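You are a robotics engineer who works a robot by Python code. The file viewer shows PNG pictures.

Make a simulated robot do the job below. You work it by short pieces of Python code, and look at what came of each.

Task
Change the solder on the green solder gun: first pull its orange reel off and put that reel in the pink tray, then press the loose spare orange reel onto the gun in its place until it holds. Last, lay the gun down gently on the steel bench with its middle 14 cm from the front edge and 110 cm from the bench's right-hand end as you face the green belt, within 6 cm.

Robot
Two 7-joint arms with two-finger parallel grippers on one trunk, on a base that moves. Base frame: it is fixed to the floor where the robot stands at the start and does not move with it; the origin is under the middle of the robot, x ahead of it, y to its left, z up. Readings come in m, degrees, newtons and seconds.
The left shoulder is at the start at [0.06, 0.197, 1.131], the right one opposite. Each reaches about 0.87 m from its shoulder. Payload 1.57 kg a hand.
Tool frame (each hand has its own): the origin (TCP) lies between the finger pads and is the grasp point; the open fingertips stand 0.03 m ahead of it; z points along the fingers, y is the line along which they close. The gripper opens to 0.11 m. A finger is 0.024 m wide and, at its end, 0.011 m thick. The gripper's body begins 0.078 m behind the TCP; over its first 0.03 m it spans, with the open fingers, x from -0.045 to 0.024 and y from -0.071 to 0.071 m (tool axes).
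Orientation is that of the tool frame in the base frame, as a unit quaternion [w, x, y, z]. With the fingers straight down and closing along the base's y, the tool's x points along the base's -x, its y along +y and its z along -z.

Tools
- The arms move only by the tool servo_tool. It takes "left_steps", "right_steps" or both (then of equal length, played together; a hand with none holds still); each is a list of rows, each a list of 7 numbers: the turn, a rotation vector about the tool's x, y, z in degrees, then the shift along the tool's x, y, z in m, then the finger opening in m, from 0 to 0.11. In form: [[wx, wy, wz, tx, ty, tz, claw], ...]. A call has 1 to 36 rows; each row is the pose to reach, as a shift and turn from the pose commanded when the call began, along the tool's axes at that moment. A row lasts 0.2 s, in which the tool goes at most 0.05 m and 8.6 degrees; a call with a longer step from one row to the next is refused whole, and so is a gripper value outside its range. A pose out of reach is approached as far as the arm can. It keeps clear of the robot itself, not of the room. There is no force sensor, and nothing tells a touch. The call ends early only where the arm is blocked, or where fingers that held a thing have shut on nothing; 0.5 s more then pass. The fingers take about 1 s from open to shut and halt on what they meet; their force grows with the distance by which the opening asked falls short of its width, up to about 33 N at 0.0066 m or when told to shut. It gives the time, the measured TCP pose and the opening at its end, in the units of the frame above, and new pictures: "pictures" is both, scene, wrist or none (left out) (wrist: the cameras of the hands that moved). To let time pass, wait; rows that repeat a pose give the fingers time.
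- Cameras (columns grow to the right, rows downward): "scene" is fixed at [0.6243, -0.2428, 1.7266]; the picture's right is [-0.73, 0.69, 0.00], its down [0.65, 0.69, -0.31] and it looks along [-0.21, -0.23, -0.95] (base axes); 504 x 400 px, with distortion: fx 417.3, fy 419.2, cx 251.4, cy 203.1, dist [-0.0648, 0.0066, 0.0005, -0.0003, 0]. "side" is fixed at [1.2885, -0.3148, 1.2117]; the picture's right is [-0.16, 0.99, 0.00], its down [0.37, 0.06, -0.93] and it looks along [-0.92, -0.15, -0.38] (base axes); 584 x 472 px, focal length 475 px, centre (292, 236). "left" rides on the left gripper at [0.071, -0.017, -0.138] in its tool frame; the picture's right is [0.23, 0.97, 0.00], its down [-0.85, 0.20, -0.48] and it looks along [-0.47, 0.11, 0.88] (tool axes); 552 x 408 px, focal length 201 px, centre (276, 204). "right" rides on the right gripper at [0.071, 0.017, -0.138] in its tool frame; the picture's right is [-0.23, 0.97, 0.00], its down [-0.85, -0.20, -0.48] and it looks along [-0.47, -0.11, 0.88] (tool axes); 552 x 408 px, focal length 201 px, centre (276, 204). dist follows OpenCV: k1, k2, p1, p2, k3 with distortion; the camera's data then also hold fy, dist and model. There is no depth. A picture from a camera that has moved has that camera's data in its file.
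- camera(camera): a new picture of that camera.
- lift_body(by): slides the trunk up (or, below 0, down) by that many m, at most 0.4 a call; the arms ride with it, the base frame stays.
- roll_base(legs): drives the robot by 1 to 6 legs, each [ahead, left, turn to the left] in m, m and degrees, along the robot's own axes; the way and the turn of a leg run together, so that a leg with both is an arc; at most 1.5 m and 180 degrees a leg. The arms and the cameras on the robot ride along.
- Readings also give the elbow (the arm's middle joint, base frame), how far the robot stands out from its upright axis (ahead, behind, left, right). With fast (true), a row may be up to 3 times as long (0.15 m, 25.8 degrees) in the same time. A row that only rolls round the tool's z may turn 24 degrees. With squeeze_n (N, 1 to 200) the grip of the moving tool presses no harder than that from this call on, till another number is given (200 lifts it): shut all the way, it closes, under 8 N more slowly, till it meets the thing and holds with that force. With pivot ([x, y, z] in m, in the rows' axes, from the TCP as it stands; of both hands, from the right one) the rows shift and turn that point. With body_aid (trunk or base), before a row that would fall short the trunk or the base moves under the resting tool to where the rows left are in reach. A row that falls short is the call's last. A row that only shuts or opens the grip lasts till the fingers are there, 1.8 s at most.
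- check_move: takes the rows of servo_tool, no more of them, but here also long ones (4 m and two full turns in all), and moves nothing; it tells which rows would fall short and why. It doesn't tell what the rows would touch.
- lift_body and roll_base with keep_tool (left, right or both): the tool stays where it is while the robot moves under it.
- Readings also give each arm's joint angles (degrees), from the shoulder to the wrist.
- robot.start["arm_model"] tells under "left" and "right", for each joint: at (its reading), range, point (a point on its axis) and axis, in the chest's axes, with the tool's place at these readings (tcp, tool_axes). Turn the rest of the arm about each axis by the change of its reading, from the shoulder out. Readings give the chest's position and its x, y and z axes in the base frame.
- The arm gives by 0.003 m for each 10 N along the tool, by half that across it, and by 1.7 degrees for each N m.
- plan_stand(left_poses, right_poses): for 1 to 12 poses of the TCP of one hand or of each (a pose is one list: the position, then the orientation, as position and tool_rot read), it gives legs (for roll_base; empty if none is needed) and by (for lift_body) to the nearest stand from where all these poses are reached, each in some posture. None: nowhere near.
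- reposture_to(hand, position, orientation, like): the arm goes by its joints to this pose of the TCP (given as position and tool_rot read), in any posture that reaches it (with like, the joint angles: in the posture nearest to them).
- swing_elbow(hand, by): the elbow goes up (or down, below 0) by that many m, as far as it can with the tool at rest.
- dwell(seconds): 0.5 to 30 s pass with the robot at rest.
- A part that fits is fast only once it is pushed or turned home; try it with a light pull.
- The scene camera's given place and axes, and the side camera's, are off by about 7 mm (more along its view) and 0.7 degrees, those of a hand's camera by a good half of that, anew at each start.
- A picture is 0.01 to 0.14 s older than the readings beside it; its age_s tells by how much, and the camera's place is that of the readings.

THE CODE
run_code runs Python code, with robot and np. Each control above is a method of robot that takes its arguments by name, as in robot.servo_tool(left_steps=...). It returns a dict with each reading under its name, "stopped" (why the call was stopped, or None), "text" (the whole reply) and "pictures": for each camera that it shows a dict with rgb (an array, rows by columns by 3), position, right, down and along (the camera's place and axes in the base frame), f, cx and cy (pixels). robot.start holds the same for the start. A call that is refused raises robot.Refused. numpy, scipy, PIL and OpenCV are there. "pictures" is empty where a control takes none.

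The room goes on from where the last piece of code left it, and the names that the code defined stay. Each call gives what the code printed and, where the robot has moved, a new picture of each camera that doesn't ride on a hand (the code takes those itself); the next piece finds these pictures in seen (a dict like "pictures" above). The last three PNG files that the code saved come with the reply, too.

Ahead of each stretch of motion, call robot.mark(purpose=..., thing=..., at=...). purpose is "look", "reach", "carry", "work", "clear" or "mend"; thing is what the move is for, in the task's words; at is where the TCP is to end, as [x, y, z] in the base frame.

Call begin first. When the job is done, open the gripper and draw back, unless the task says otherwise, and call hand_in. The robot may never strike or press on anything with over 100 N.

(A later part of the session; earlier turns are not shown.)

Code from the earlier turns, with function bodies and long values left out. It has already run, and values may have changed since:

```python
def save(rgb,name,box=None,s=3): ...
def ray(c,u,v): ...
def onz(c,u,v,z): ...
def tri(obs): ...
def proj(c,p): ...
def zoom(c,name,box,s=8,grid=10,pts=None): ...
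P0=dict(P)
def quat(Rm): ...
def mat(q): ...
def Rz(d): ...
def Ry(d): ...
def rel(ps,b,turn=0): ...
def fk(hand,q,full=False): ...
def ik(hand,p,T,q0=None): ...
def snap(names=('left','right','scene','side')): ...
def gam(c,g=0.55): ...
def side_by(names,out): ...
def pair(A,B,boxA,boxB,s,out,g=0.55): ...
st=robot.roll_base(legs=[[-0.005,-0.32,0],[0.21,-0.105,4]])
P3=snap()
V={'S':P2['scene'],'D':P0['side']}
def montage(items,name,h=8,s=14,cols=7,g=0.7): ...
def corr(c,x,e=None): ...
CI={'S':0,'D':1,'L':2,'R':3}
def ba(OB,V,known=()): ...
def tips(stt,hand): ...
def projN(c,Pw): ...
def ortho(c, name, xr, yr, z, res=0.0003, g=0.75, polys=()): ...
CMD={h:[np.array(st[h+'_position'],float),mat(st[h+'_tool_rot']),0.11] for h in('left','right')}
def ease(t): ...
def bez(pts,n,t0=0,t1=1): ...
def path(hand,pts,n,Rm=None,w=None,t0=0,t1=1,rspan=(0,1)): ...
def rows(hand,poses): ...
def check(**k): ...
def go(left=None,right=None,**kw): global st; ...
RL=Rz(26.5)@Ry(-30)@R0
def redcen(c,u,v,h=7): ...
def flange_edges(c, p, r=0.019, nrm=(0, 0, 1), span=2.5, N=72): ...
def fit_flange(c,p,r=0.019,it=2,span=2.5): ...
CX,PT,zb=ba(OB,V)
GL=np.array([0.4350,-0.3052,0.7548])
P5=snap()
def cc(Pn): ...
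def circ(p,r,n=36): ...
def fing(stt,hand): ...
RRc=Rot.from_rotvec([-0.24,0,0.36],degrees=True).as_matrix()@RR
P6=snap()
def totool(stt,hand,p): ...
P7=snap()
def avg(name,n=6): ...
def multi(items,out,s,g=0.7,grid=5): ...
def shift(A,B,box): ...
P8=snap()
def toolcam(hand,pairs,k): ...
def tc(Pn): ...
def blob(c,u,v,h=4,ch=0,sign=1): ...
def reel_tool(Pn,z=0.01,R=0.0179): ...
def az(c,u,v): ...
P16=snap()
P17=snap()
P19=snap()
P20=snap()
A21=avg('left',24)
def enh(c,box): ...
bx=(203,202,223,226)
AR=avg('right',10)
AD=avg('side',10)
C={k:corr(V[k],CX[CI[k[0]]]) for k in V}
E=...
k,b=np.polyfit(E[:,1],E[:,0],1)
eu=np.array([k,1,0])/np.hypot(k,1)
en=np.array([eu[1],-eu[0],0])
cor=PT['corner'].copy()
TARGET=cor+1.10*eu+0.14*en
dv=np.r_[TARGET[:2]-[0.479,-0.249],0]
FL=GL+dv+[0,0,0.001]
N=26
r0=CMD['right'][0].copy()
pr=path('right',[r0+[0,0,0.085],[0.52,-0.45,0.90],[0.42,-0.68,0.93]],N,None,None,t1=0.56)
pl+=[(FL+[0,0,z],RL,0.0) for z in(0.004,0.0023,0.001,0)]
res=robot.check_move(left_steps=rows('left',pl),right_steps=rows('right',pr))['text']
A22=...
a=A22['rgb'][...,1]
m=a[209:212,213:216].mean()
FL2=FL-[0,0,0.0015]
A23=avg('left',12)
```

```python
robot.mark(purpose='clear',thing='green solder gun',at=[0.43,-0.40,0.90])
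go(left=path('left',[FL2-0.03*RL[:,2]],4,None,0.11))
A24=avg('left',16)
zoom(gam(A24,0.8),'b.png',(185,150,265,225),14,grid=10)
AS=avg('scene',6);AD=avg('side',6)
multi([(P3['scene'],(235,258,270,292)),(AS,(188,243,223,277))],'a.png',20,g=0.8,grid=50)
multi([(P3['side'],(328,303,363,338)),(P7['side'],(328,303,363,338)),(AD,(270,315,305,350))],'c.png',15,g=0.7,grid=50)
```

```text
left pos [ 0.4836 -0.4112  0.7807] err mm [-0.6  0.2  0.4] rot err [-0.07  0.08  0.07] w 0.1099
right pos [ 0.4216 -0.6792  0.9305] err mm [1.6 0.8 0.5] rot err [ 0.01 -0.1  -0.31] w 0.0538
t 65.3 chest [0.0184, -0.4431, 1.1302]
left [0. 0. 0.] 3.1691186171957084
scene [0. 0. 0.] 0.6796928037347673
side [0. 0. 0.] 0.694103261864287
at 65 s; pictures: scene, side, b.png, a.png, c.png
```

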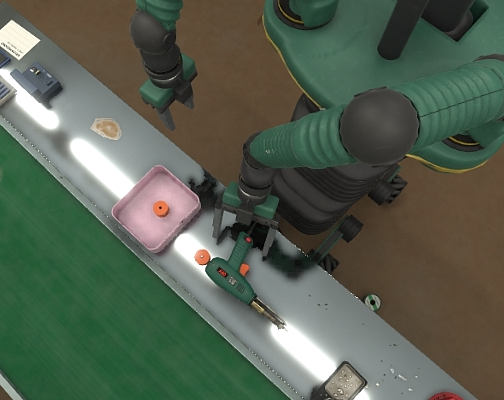

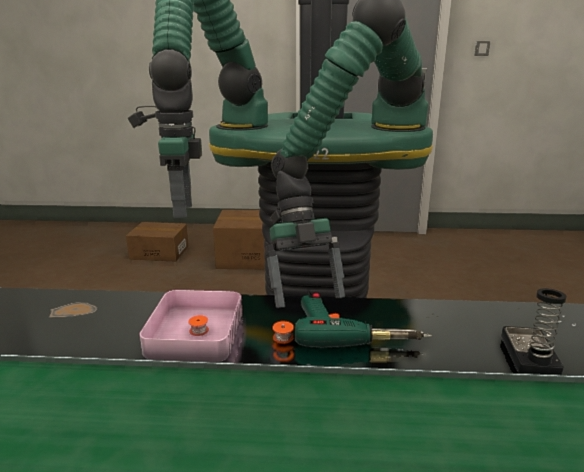

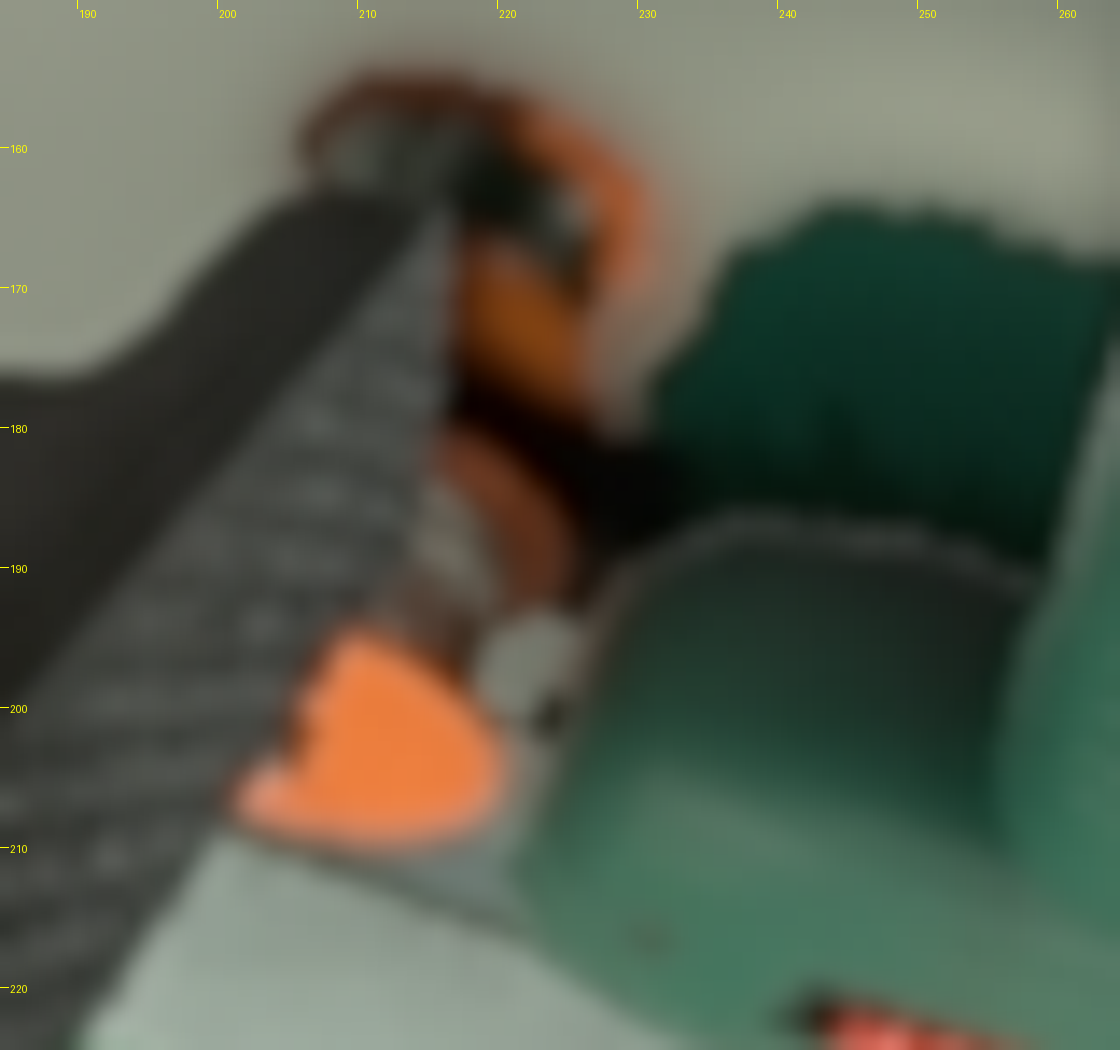

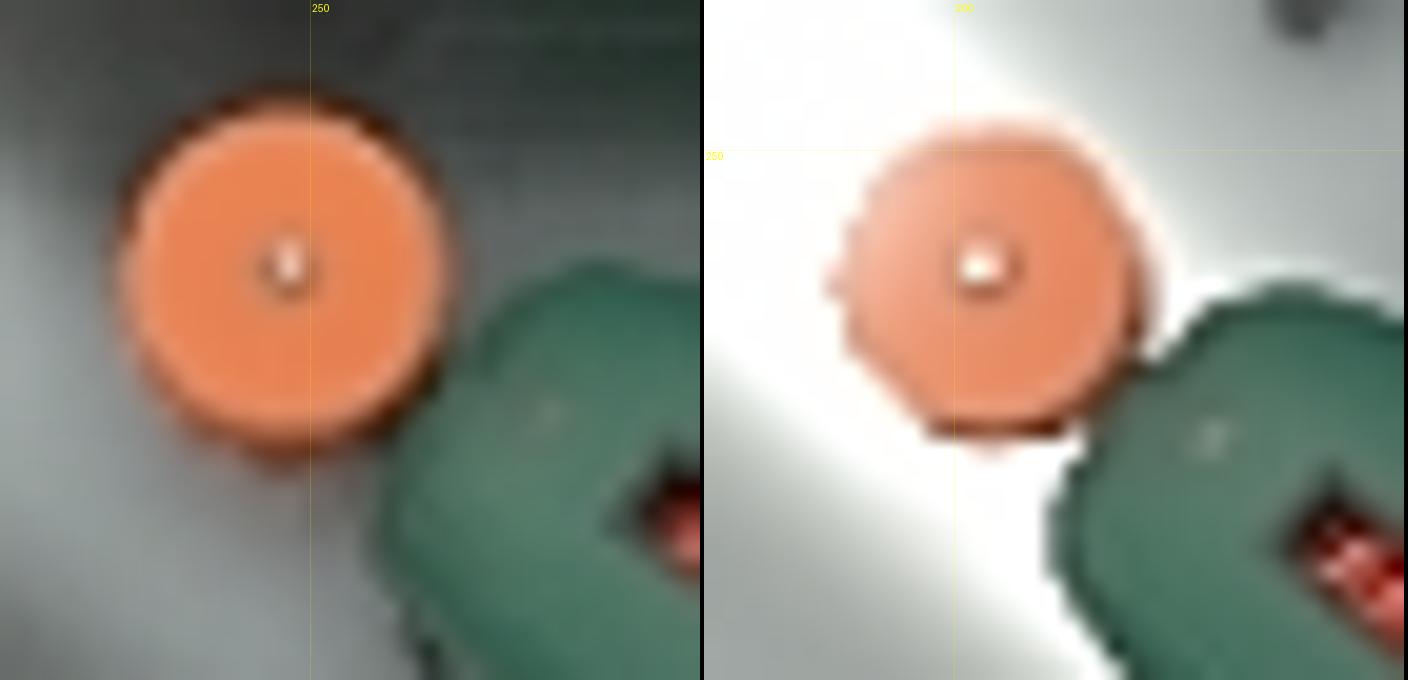

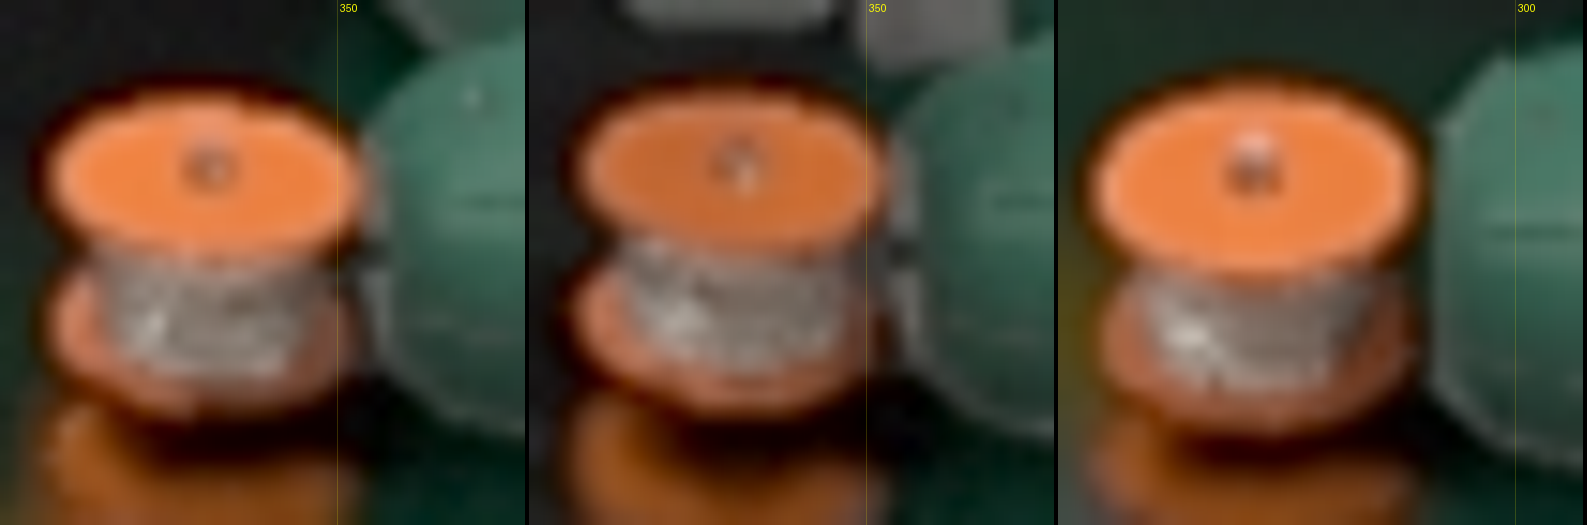

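```python
robot.mark(purpose='clear',thing='green solder gun',at=[0.44,-0.41,0.90])
pl=path('left',[FL2-0.08*RL[:,2],[0.44,-0.41,0.90]],7)
pr=[(CMD['right'][0].copy(),RRc,0.11)]*7
res=robot.check_move(left_steps=rows('left',pl),right_steps=rows('right',pr))['text'];print(res)
if res.startswith('every row'): go(left=pl,right=pr)
PF=snap();CF=cc(PF)
pf,r,e=fit_flange(CF['S'],onz(CF['S'],201.7,256.2,0.7503),0.018,it=3)
led=tri([(CF['S'],*redcen(PF['scene'],248,240,4)),(CF['D'],*redcen(PF['side'],316,296,4))]);print(pf,led)
v0=PT['led']-PT['reel'];v1=led[0]-pf;ang=np.degrees(np.arctan2(v1[1],v1[0])-np.arctan2(v0[1],v0[0]));print('turn',ang)
for nm,m in(('box middle',[0.462,-0.229]),('bulk middle',[0.492,-0.2645]),('aim',[0.479,-0.2475])):
    q=pf+Rz(ang)@(np.r_[m,0.75]-PT['reel']);print(nm,'from front %.3f  from right end %.3f'%((q-cor)@en,(q-cor)@eu))
ortho(CF['S'],'a.png',(0.38,0.70),(-0.72,-0.12),0.74,res=0.0005,polys=[circ(TARGET,0.06)])
for nm,box in(('tray',(108,160,150,255)),('stand',(322,360,370,399))): print(nm,shift(P0['scene'],PF['scene'],box))
zoom(PF['left'],'b.png',(190,130,360,230),7,grid=0)
```

```text
every row is in reach
left pos [ 0.4389 -0.4092  0.9014] err mm [-1.1  0.8  1.4] rot err [-0.16  0.09 -0.09] w 0.1099
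right pos [ 0.4208 -0.6802  0.9299] err mm [ 0.8 -0.2 -0.1] rot err [ 0.06  0.15 -0.31] w 0.1099
t 67.0 chest [0.0185, -0.443, 1.1296]
[ 0.5812 -0.4443  0.7503] (array([ 0.4771, -0.3978,  0.7613]), [0.0, 0.0])
turn -4.18811249970978
box middle from front 0.128  from right end 1.125
bulk middle from front 0.151  from right end 1.085
aim from front 0.141  from right end 1.104
tray (array([ 0.04, -0.04]), 0.994)
stand (array([-0.01,  0.05]), 0.981)
at 67 s; pictures: scene, side, a.png, b.png
```

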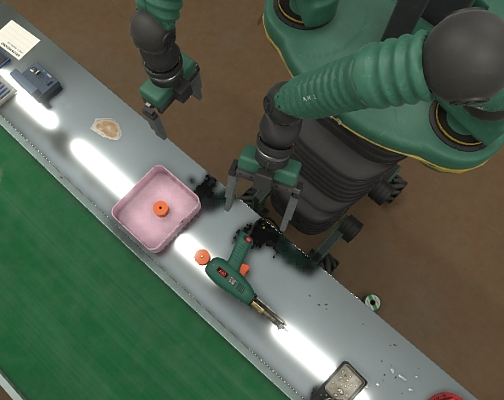

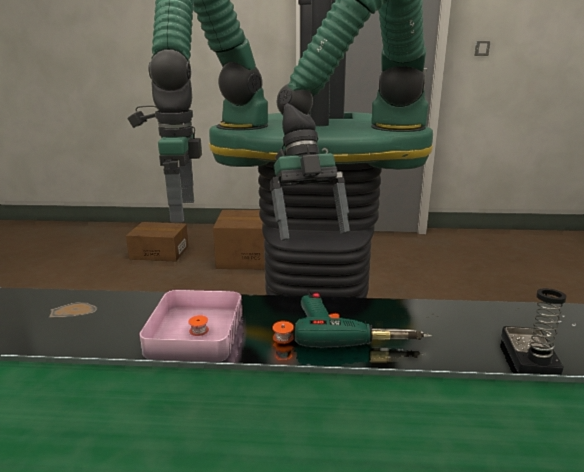

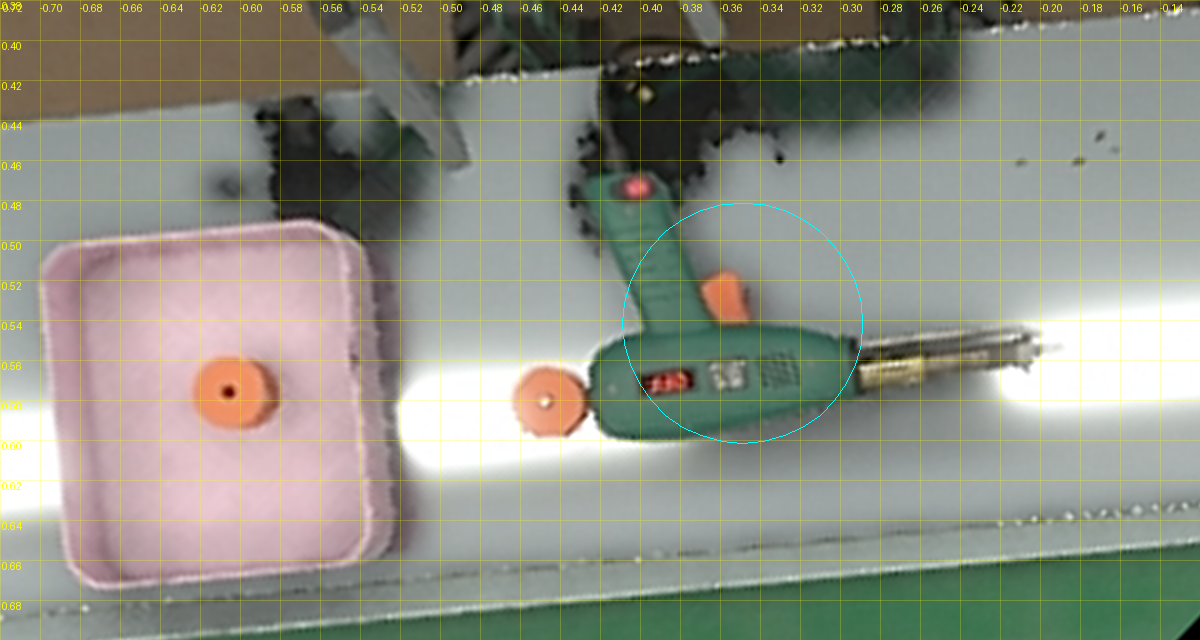

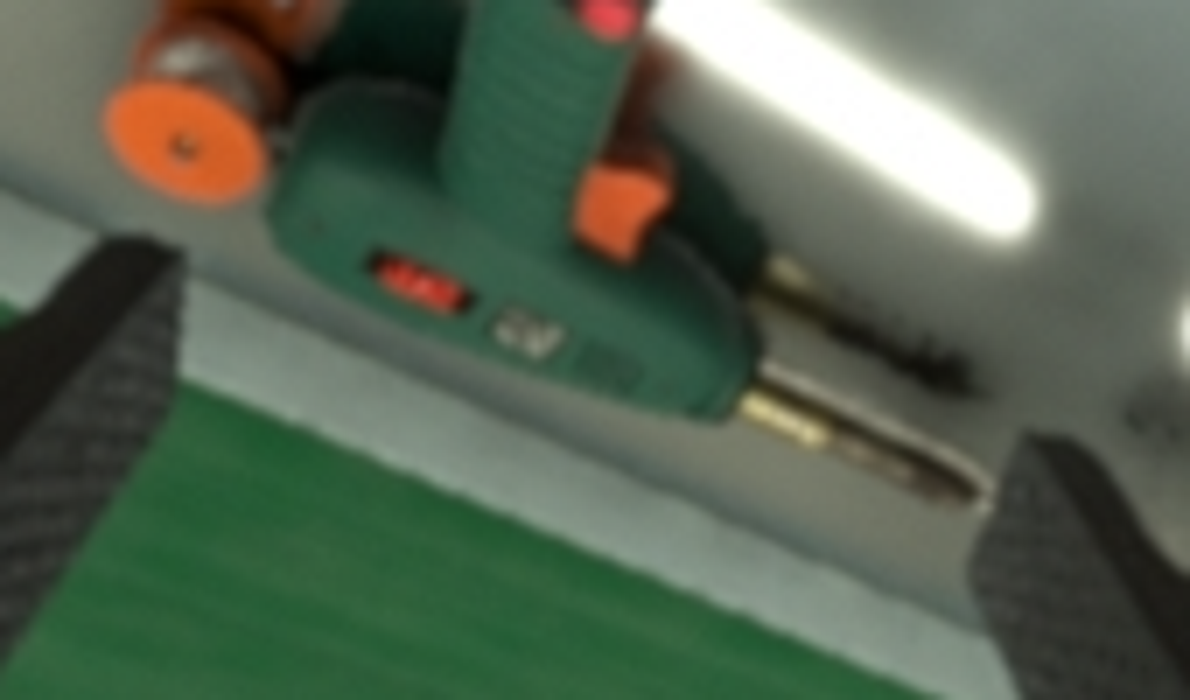

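Request:
hand_in()

```text
Handed in.
```

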